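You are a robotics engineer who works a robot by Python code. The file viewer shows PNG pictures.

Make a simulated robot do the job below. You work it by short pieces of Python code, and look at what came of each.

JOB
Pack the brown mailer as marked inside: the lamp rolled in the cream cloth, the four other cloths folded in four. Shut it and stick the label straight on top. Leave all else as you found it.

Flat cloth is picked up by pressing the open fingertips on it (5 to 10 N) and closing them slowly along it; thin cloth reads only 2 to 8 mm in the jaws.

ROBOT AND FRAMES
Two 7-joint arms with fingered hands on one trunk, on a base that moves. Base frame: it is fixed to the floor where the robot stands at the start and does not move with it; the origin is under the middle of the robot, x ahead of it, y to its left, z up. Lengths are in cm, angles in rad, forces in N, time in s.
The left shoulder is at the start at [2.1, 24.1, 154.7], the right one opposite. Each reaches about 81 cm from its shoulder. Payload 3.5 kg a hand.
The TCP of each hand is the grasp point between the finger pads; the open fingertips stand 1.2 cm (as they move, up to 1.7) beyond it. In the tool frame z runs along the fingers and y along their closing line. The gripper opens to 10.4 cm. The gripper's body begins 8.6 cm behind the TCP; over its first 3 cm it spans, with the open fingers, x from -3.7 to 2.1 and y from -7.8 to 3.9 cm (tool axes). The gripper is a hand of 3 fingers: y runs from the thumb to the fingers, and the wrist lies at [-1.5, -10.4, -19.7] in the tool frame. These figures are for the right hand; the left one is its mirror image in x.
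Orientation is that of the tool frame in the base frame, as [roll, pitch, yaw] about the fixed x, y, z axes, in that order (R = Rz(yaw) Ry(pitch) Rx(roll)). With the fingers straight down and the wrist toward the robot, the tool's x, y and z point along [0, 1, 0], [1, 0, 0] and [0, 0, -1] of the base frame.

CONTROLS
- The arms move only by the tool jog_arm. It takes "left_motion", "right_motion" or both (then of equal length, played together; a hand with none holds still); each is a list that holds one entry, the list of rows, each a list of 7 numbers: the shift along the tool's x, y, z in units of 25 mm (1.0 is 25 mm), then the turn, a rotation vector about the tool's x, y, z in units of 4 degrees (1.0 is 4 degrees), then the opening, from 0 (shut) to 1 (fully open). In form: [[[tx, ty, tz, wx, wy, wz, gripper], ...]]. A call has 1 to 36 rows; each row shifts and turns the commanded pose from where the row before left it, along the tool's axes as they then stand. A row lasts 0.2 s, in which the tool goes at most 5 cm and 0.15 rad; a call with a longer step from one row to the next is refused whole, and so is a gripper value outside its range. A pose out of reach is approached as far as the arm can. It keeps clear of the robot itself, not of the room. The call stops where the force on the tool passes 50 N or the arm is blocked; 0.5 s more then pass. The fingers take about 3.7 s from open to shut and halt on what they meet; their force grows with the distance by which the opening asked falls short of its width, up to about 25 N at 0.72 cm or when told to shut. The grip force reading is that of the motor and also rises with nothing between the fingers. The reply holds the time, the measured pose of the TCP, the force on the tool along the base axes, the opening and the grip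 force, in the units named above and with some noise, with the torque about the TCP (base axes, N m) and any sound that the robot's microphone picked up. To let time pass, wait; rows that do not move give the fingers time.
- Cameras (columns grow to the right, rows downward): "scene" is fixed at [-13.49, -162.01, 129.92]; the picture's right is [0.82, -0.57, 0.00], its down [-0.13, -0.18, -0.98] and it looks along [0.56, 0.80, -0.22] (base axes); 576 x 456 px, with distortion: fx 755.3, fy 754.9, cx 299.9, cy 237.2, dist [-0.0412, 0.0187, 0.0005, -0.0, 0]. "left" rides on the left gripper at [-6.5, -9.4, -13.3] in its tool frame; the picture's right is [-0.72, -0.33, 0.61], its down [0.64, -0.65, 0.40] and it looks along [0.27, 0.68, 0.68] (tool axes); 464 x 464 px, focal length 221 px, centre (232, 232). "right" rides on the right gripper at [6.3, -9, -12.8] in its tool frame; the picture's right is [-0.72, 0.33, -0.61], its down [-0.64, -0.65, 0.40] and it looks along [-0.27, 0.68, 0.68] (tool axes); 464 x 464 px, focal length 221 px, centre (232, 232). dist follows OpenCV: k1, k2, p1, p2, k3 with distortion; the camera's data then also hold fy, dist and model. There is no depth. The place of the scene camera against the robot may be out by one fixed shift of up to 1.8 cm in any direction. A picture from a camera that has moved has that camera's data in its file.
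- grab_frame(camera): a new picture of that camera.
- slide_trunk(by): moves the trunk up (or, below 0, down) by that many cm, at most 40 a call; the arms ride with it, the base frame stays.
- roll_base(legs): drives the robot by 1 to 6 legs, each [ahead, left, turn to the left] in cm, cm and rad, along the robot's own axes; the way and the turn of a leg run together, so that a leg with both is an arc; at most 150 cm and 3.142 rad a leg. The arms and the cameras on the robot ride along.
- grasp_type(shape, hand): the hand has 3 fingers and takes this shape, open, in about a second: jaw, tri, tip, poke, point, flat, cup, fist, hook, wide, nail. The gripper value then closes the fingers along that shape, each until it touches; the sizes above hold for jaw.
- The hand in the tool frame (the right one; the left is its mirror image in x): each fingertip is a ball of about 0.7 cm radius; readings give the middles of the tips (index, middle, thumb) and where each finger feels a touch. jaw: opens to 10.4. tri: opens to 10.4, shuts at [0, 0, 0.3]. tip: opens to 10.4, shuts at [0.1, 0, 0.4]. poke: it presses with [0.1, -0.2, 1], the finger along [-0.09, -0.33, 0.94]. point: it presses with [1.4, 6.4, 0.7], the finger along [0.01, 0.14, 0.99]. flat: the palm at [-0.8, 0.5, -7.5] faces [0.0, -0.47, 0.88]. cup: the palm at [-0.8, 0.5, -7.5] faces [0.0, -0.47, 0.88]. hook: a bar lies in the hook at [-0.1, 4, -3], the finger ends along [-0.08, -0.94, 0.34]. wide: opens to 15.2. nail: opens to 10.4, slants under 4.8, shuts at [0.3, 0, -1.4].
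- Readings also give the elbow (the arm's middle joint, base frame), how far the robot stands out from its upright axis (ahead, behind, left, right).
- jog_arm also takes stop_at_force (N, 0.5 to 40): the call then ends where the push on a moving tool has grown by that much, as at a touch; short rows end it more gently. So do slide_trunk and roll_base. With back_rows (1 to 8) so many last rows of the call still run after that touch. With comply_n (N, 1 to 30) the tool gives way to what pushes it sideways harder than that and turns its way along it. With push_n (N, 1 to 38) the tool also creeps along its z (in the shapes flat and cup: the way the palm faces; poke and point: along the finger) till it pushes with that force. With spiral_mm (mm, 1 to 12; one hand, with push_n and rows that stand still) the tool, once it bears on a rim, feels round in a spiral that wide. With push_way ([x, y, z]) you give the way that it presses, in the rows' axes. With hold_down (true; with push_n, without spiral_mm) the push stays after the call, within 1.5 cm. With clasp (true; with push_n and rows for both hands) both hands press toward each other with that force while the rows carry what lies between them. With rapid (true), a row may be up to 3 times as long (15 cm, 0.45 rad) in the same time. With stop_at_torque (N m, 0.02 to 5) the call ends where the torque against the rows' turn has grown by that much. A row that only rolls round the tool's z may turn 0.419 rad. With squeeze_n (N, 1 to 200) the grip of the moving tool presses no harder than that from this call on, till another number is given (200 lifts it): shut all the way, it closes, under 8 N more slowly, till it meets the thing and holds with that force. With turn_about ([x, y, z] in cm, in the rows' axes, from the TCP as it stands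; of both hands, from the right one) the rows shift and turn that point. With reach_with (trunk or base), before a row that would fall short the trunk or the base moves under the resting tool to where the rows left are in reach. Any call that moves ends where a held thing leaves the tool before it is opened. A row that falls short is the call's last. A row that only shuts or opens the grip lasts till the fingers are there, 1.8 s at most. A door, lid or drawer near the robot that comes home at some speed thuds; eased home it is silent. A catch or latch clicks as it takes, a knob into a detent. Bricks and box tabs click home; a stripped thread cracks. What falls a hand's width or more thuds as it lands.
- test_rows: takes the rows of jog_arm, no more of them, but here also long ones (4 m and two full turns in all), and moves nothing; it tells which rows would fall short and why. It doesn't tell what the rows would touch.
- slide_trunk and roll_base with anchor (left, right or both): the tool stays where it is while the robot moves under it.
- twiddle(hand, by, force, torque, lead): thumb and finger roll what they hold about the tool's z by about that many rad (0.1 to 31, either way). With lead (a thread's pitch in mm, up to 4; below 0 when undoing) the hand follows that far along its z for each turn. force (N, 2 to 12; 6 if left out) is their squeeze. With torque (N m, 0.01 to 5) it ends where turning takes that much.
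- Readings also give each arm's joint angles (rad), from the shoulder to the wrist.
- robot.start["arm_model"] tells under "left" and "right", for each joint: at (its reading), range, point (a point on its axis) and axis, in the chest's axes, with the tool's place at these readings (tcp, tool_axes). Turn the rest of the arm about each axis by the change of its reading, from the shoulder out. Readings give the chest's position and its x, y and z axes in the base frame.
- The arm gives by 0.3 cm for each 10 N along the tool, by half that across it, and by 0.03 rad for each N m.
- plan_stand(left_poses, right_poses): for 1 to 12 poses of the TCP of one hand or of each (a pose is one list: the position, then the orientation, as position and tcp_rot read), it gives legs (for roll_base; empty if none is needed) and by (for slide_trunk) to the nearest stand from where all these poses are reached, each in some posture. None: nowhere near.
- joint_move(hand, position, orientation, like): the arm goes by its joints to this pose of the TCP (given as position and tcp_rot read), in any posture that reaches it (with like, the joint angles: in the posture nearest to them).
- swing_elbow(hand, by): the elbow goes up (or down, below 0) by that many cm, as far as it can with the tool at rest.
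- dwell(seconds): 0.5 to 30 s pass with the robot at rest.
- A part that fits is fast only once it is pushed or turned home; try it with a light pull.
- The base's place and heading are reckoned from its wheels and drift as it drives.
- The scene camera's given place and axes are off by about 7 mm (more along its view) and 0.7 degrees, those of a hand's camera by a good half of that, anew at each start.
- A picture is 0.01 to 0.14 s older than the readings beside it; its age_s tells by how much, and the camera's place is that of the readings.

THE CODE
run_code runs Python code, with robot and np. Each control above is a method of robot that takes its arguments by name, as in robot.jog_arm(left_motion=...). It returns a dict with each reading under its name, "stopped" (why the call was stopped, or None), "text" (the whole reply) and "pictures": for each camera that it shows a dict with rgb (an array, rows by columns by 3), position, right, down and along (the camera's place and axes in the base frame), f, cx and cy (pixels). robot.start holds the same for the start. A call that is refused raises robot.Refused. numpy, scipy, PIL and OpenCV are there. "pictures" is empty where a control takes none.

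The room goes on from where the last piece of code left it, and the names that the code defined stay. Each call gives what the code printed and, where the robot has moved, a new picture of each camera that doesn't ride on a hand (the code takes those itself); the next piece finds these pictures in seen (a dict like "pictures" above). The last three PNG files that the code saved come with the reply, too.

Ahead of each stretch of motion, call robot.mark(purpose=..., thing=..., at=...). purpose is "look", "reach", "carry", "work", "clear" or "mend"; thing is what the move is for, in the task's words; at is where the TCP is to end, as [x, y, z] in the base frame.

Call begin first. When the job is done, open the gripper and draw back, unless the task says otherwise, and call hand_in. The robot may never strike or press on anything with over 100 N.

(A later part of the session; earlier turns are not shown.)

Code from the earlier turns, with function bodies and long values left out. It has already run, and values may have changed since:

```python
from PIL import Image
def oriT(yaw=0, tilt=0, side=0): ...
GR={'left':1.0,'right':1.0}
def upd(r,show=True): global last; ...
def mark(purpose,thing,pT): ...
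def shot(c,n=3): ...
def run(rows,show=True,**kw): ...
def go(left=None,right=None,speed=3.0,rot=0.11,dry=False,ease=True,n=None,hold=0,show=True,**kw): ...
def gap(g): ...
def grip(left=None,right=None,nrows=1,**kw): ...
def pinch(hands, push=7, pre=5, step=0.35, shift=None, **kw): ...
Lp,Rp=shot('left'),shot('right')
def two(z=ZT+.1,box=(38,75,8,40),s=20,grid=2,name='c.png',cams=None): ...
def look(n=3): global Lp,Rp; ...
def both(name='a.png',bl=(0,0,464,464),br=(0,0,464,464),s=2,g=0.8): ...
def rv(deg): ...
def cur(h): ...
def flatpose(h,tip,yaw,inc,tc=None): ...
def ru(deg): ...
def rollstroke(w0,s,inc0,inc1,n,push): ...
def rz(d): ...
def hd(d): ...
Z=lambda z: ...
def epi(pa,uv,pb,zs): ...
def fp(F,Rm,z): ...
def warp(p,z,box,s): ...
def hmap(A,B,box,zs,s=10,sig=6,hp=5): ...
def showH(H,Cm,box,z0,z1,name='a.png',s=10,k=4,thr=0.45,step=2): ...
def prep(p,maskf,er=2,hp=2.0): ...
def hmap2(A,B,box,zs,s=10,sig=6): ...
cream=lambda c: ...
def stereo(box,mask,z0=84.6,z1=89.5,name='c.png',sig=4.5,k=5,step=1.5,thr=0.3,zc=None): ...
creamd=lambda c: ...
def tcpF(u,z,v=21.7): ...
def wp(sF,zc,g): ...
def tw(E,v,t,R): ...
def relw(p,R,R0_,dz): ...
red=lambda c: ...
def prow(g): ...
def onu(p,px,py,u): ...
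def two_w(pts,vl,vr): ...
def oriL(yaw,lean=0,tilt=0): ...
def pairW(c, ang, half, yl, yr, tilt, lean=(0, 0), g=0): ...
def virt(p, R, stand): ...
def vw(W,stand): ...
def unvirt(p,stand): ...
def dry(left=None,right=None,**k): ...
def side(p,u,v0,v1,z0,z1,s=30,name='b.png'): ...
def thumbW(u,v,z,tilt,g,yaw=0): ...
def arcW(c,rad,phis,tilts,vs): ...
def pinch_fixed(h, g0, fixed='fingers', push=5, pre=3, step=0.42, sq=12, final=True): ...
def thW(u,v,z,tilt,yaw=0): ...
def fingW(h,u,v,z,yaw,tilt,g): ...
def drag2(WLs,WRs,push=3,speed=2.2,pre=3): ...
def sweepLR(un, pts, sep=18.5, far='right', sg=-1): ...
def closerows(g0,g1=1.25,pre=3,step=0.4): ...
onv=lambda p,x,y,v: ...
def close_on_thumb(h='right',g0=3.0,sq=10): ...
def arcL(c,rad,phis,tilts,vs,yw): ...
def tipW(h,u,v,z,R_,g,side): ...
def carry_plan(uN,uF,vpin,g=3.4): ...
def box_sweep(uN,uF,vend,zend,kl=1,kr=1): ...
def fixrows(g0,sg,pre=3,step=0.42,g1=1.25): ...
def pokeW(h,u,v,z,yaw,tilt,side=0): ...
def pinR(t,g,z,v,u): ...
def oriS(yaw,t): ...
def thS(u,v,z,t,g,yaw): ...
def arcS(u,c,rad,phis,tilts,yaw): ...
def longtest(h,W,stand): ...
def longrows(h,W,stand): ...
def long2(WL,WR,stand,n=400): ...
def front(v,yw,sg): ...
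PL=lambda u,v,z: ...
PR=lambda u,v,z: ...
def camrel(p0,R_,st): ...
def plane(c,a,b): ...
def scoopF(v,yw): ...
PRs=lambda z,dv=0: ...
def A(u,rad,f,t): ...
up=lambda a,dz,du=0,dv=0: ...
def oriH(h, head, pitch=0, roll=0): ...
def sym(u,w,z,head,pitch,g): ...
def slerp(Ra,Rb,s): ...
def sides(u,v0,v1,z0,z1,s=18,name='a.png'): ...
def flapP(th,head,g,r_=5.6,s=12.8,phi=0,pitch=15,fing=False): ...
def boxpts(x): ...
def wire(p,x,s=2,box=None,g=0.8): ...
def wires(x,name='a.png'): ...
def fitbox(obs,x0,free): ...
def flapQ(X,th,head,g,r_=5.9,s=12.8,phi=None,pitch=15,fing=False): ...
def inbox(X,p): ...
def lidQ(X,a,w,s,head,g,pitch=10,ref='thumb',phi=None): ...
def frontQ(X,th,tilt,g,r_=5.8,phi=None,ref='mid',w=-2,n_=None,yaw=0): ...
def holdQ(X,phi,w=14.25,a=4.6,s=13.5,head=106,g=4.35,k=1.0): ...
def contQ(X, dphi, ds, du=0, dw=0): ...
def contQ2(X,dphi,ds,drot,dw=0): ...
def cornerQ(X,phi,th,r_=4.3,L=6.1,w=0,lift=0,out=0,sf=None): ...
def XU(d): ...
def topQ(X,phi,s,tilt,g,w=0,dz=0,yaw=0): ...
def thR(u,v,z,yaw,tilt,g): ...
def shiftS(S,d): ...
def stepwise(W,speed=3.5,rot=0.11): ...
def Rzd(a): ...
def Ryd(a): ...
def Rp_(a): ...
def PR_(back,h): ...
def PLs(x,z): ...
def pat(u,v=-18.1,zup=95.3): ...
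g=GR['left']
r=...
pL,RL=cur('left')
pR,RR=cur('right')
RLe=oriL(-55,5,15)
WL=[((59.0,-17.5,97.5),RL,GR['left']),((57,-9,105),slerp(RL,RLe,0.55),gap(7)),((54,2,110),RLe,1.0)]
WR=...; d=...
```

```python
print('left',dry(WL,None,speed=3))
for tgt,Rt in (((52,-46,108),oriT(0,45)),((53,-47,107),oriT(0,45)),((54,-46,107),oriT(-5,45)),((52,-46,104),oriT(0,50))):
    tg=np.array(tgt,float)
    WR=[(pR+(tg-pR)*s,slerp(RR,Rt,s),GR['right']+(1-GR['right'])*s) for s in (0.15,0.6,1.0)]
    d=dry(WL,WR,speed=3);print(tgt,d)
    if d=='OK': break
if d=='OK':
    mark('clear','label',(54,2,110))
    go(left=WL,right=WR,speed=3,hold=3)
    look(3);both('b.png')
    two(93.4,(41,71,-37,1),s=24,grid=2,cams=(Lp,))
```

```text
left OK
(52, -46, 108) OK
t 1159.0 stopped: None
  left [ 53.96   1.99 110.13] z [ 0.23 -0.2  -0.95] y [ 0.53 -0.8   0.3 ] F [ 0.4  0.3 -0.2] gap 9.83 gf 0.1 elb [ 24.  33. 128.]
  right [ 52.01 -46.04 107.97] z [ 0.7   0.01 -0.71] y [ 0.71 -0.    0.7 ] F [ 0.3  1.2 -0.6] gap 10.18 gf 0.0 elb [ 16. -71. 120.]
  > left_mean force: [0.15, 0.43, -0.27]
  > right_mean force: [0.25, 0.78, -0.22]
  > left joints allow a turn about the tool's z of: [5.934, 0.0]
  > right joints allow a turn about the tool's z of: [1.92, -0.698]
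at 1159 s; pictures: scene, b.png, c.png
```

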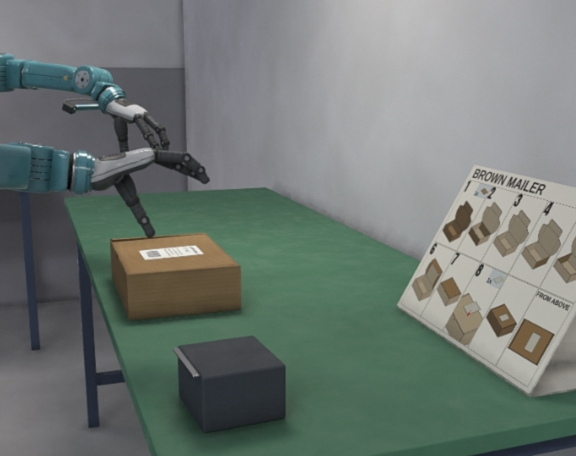

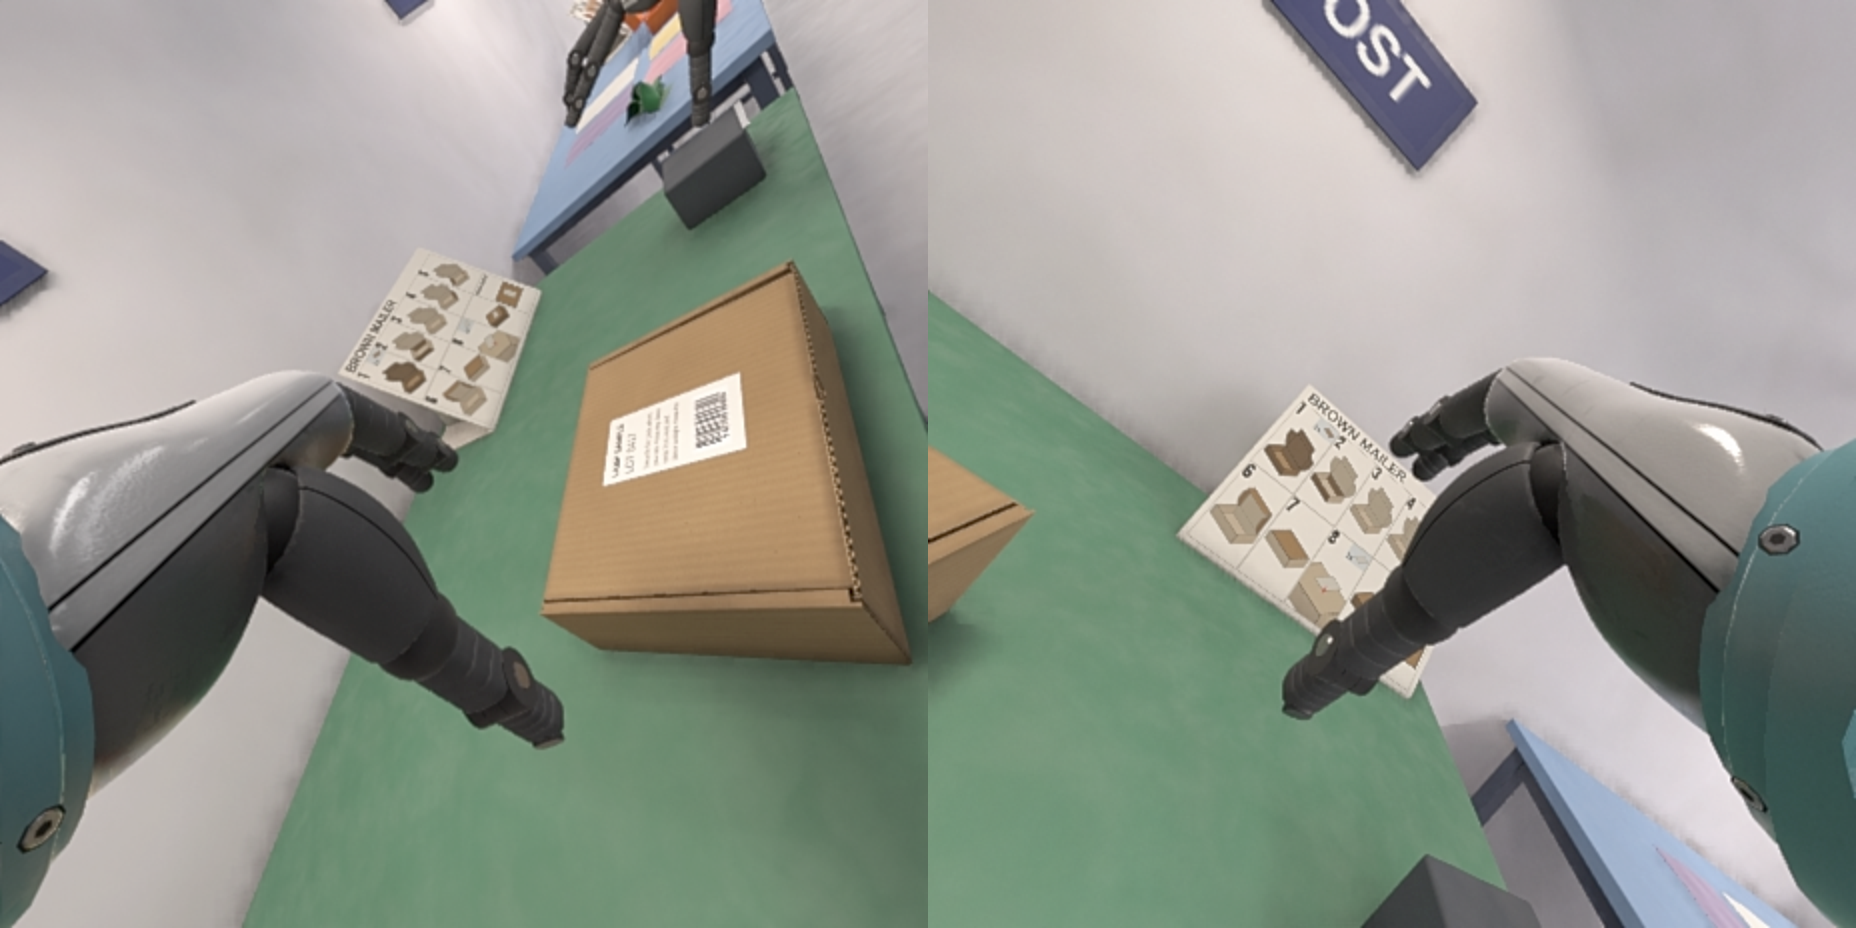

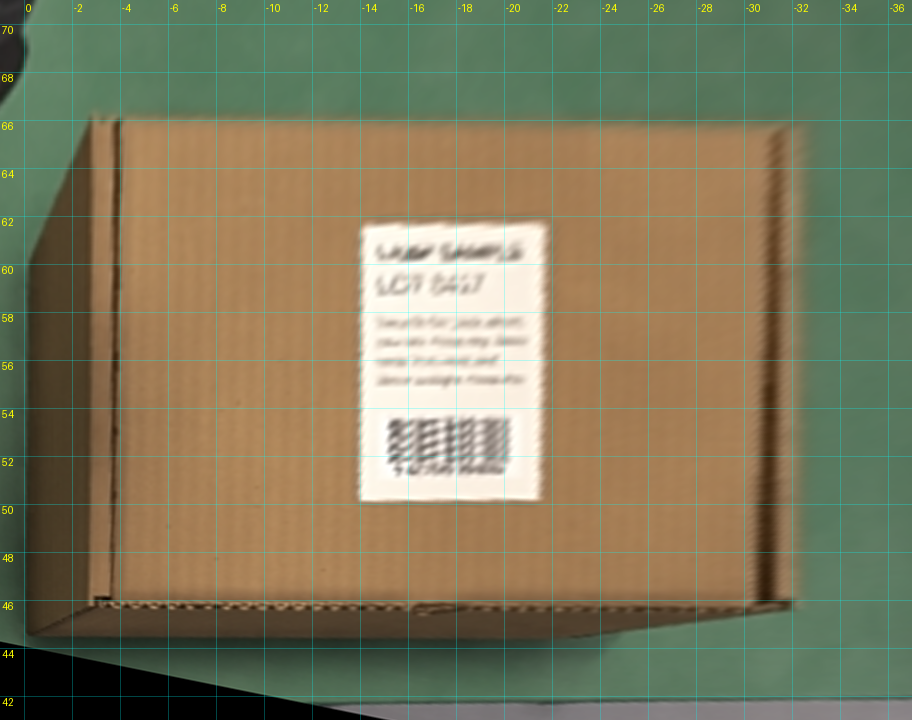

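```python
S=shot('scene',4)
S0=robot.start['pictures']['scene']
a=Image.fromarray(np.asarray(S0['rgb']).astype(np.uint8)).resize((864,684),Image.BICUBIC);b=Image.fromarray(np.asarray(S['rgb']).astype(np.uint8)).resize((864,684),Image.BICUBIC)
W=Image.new('RGB',(1728,684));W.paste(a,(0,0));W.paste(b,(864,0));W.save('a.png')
Image.fromarray(np.asarray(S['rgb']).astype(np.uint8)).crop((100,220,255,330)).resize((1240,880),Image.BICUBIC).save('b.png')
Image.fromarray(np.asarray(Lp['rgb']).astype(np.uint8)).crop((260,120,464,340)).resize((1020,1100),Image.BICUBIC).save('c.png')
```

```text
at 1159 s; pictures: a.png, b.png, c.png
```

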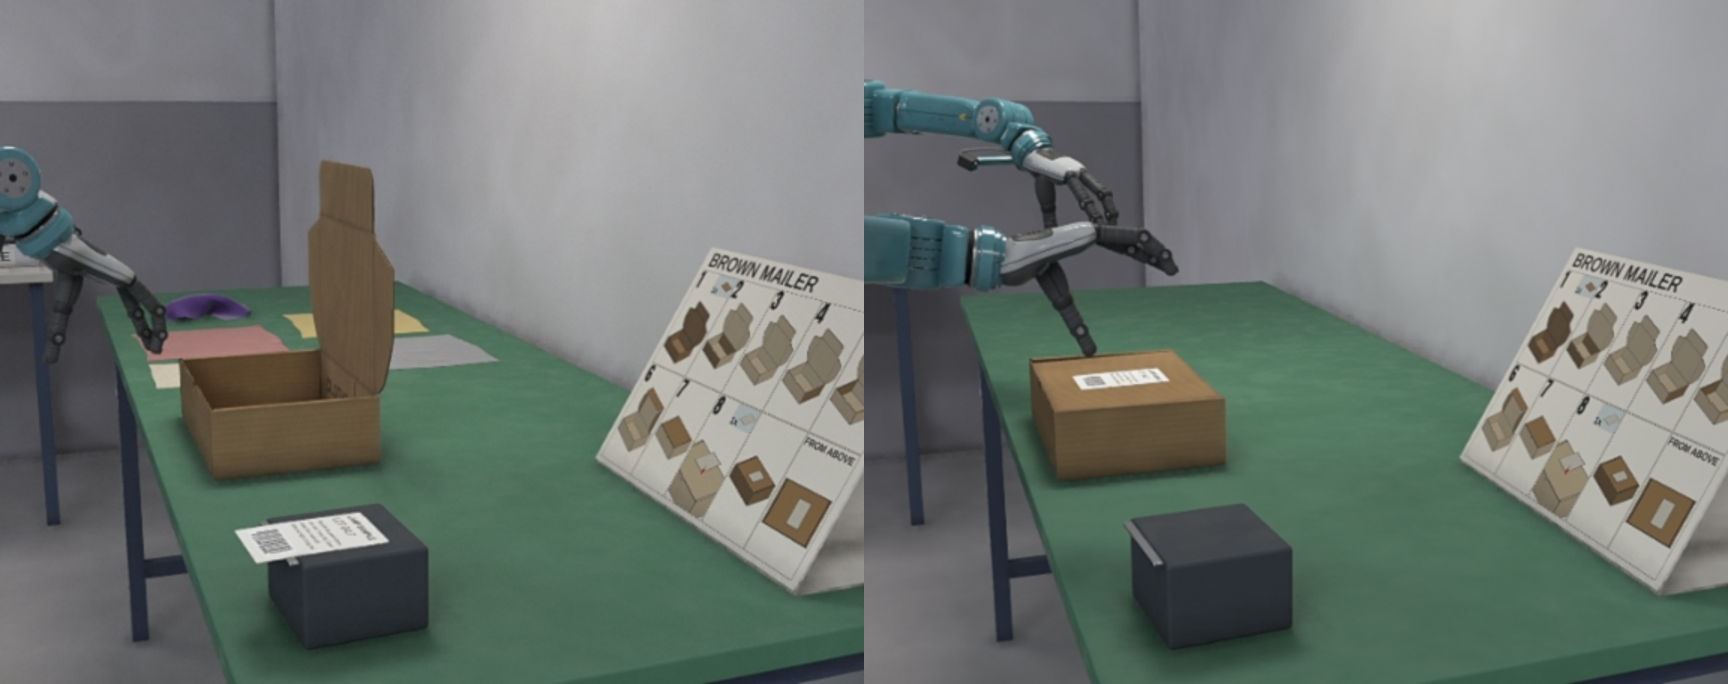

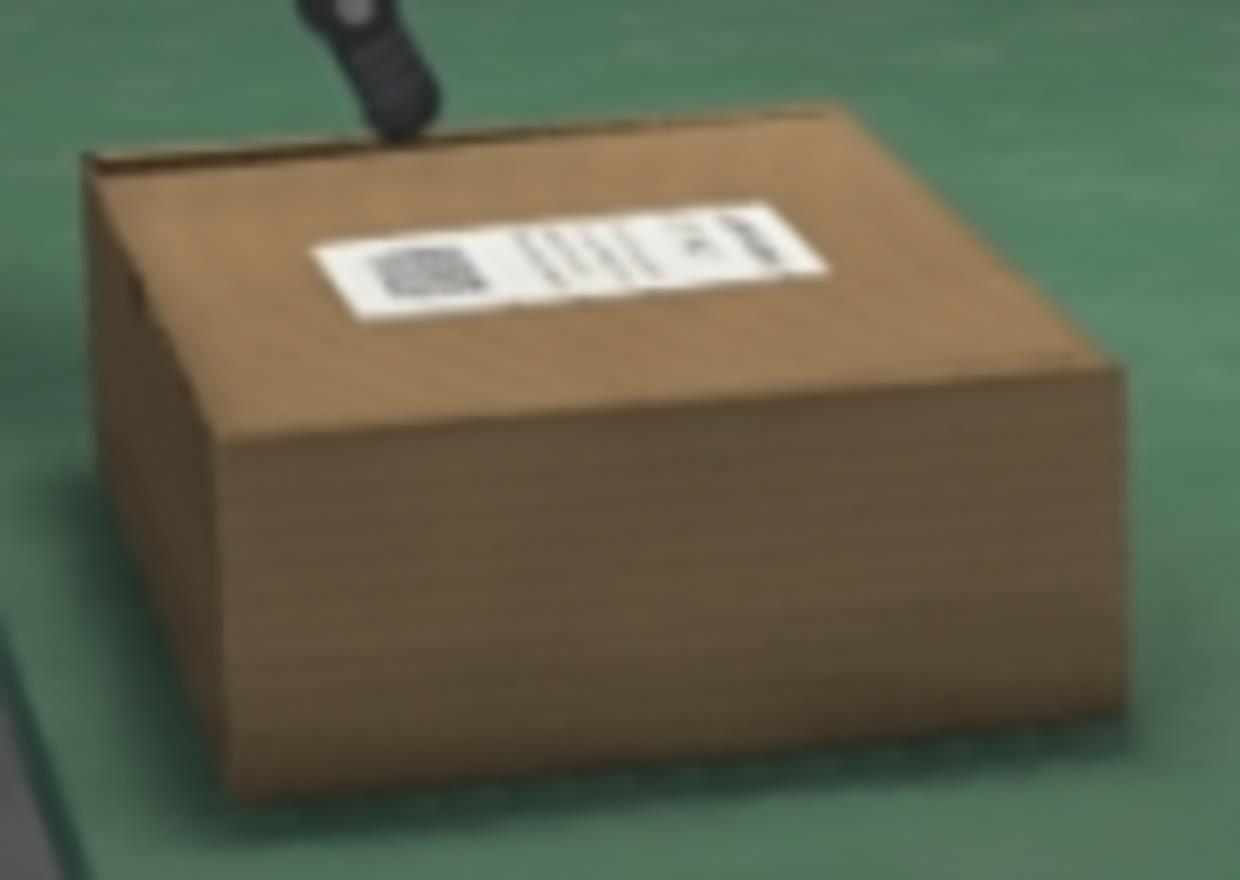

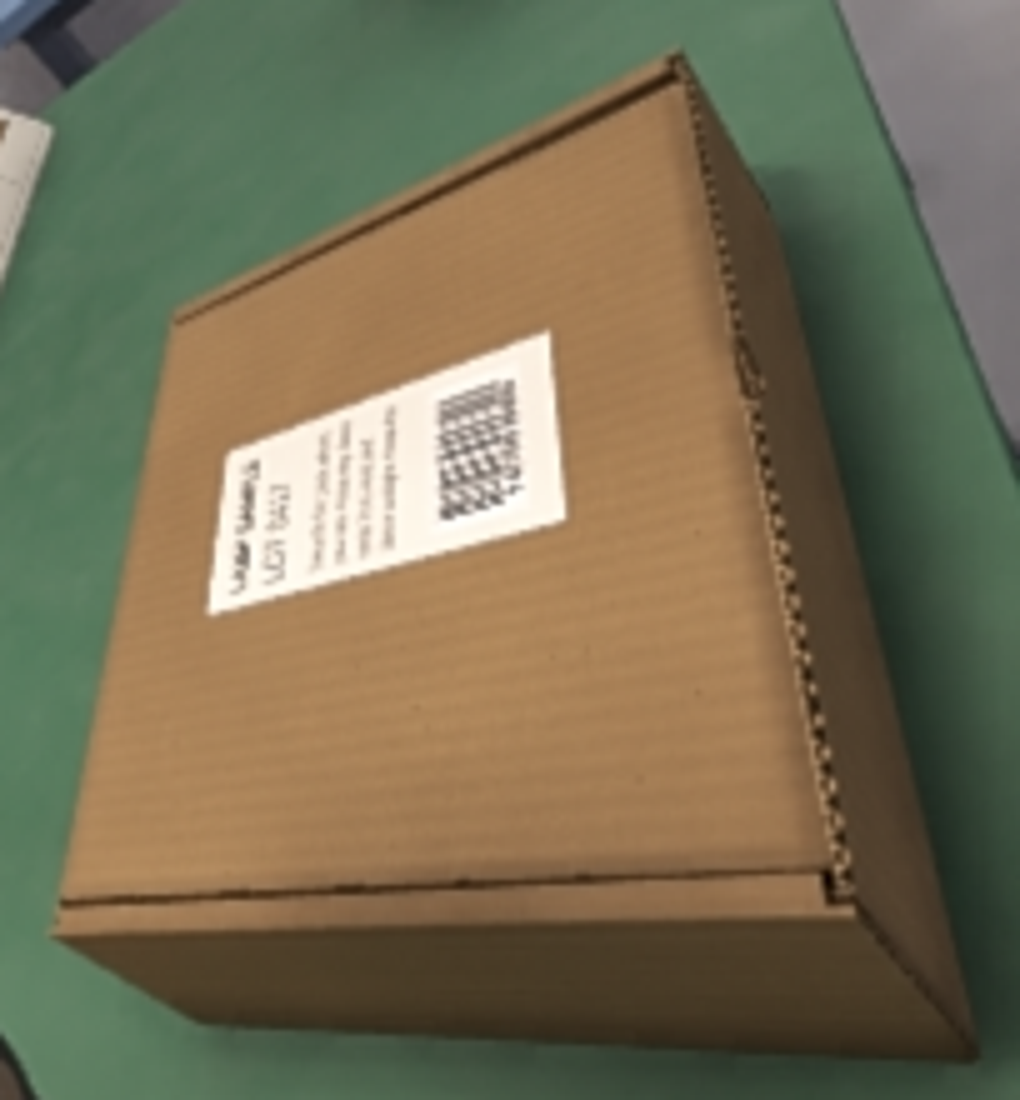

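Request:
hand_in()

```text
Handed in.
```

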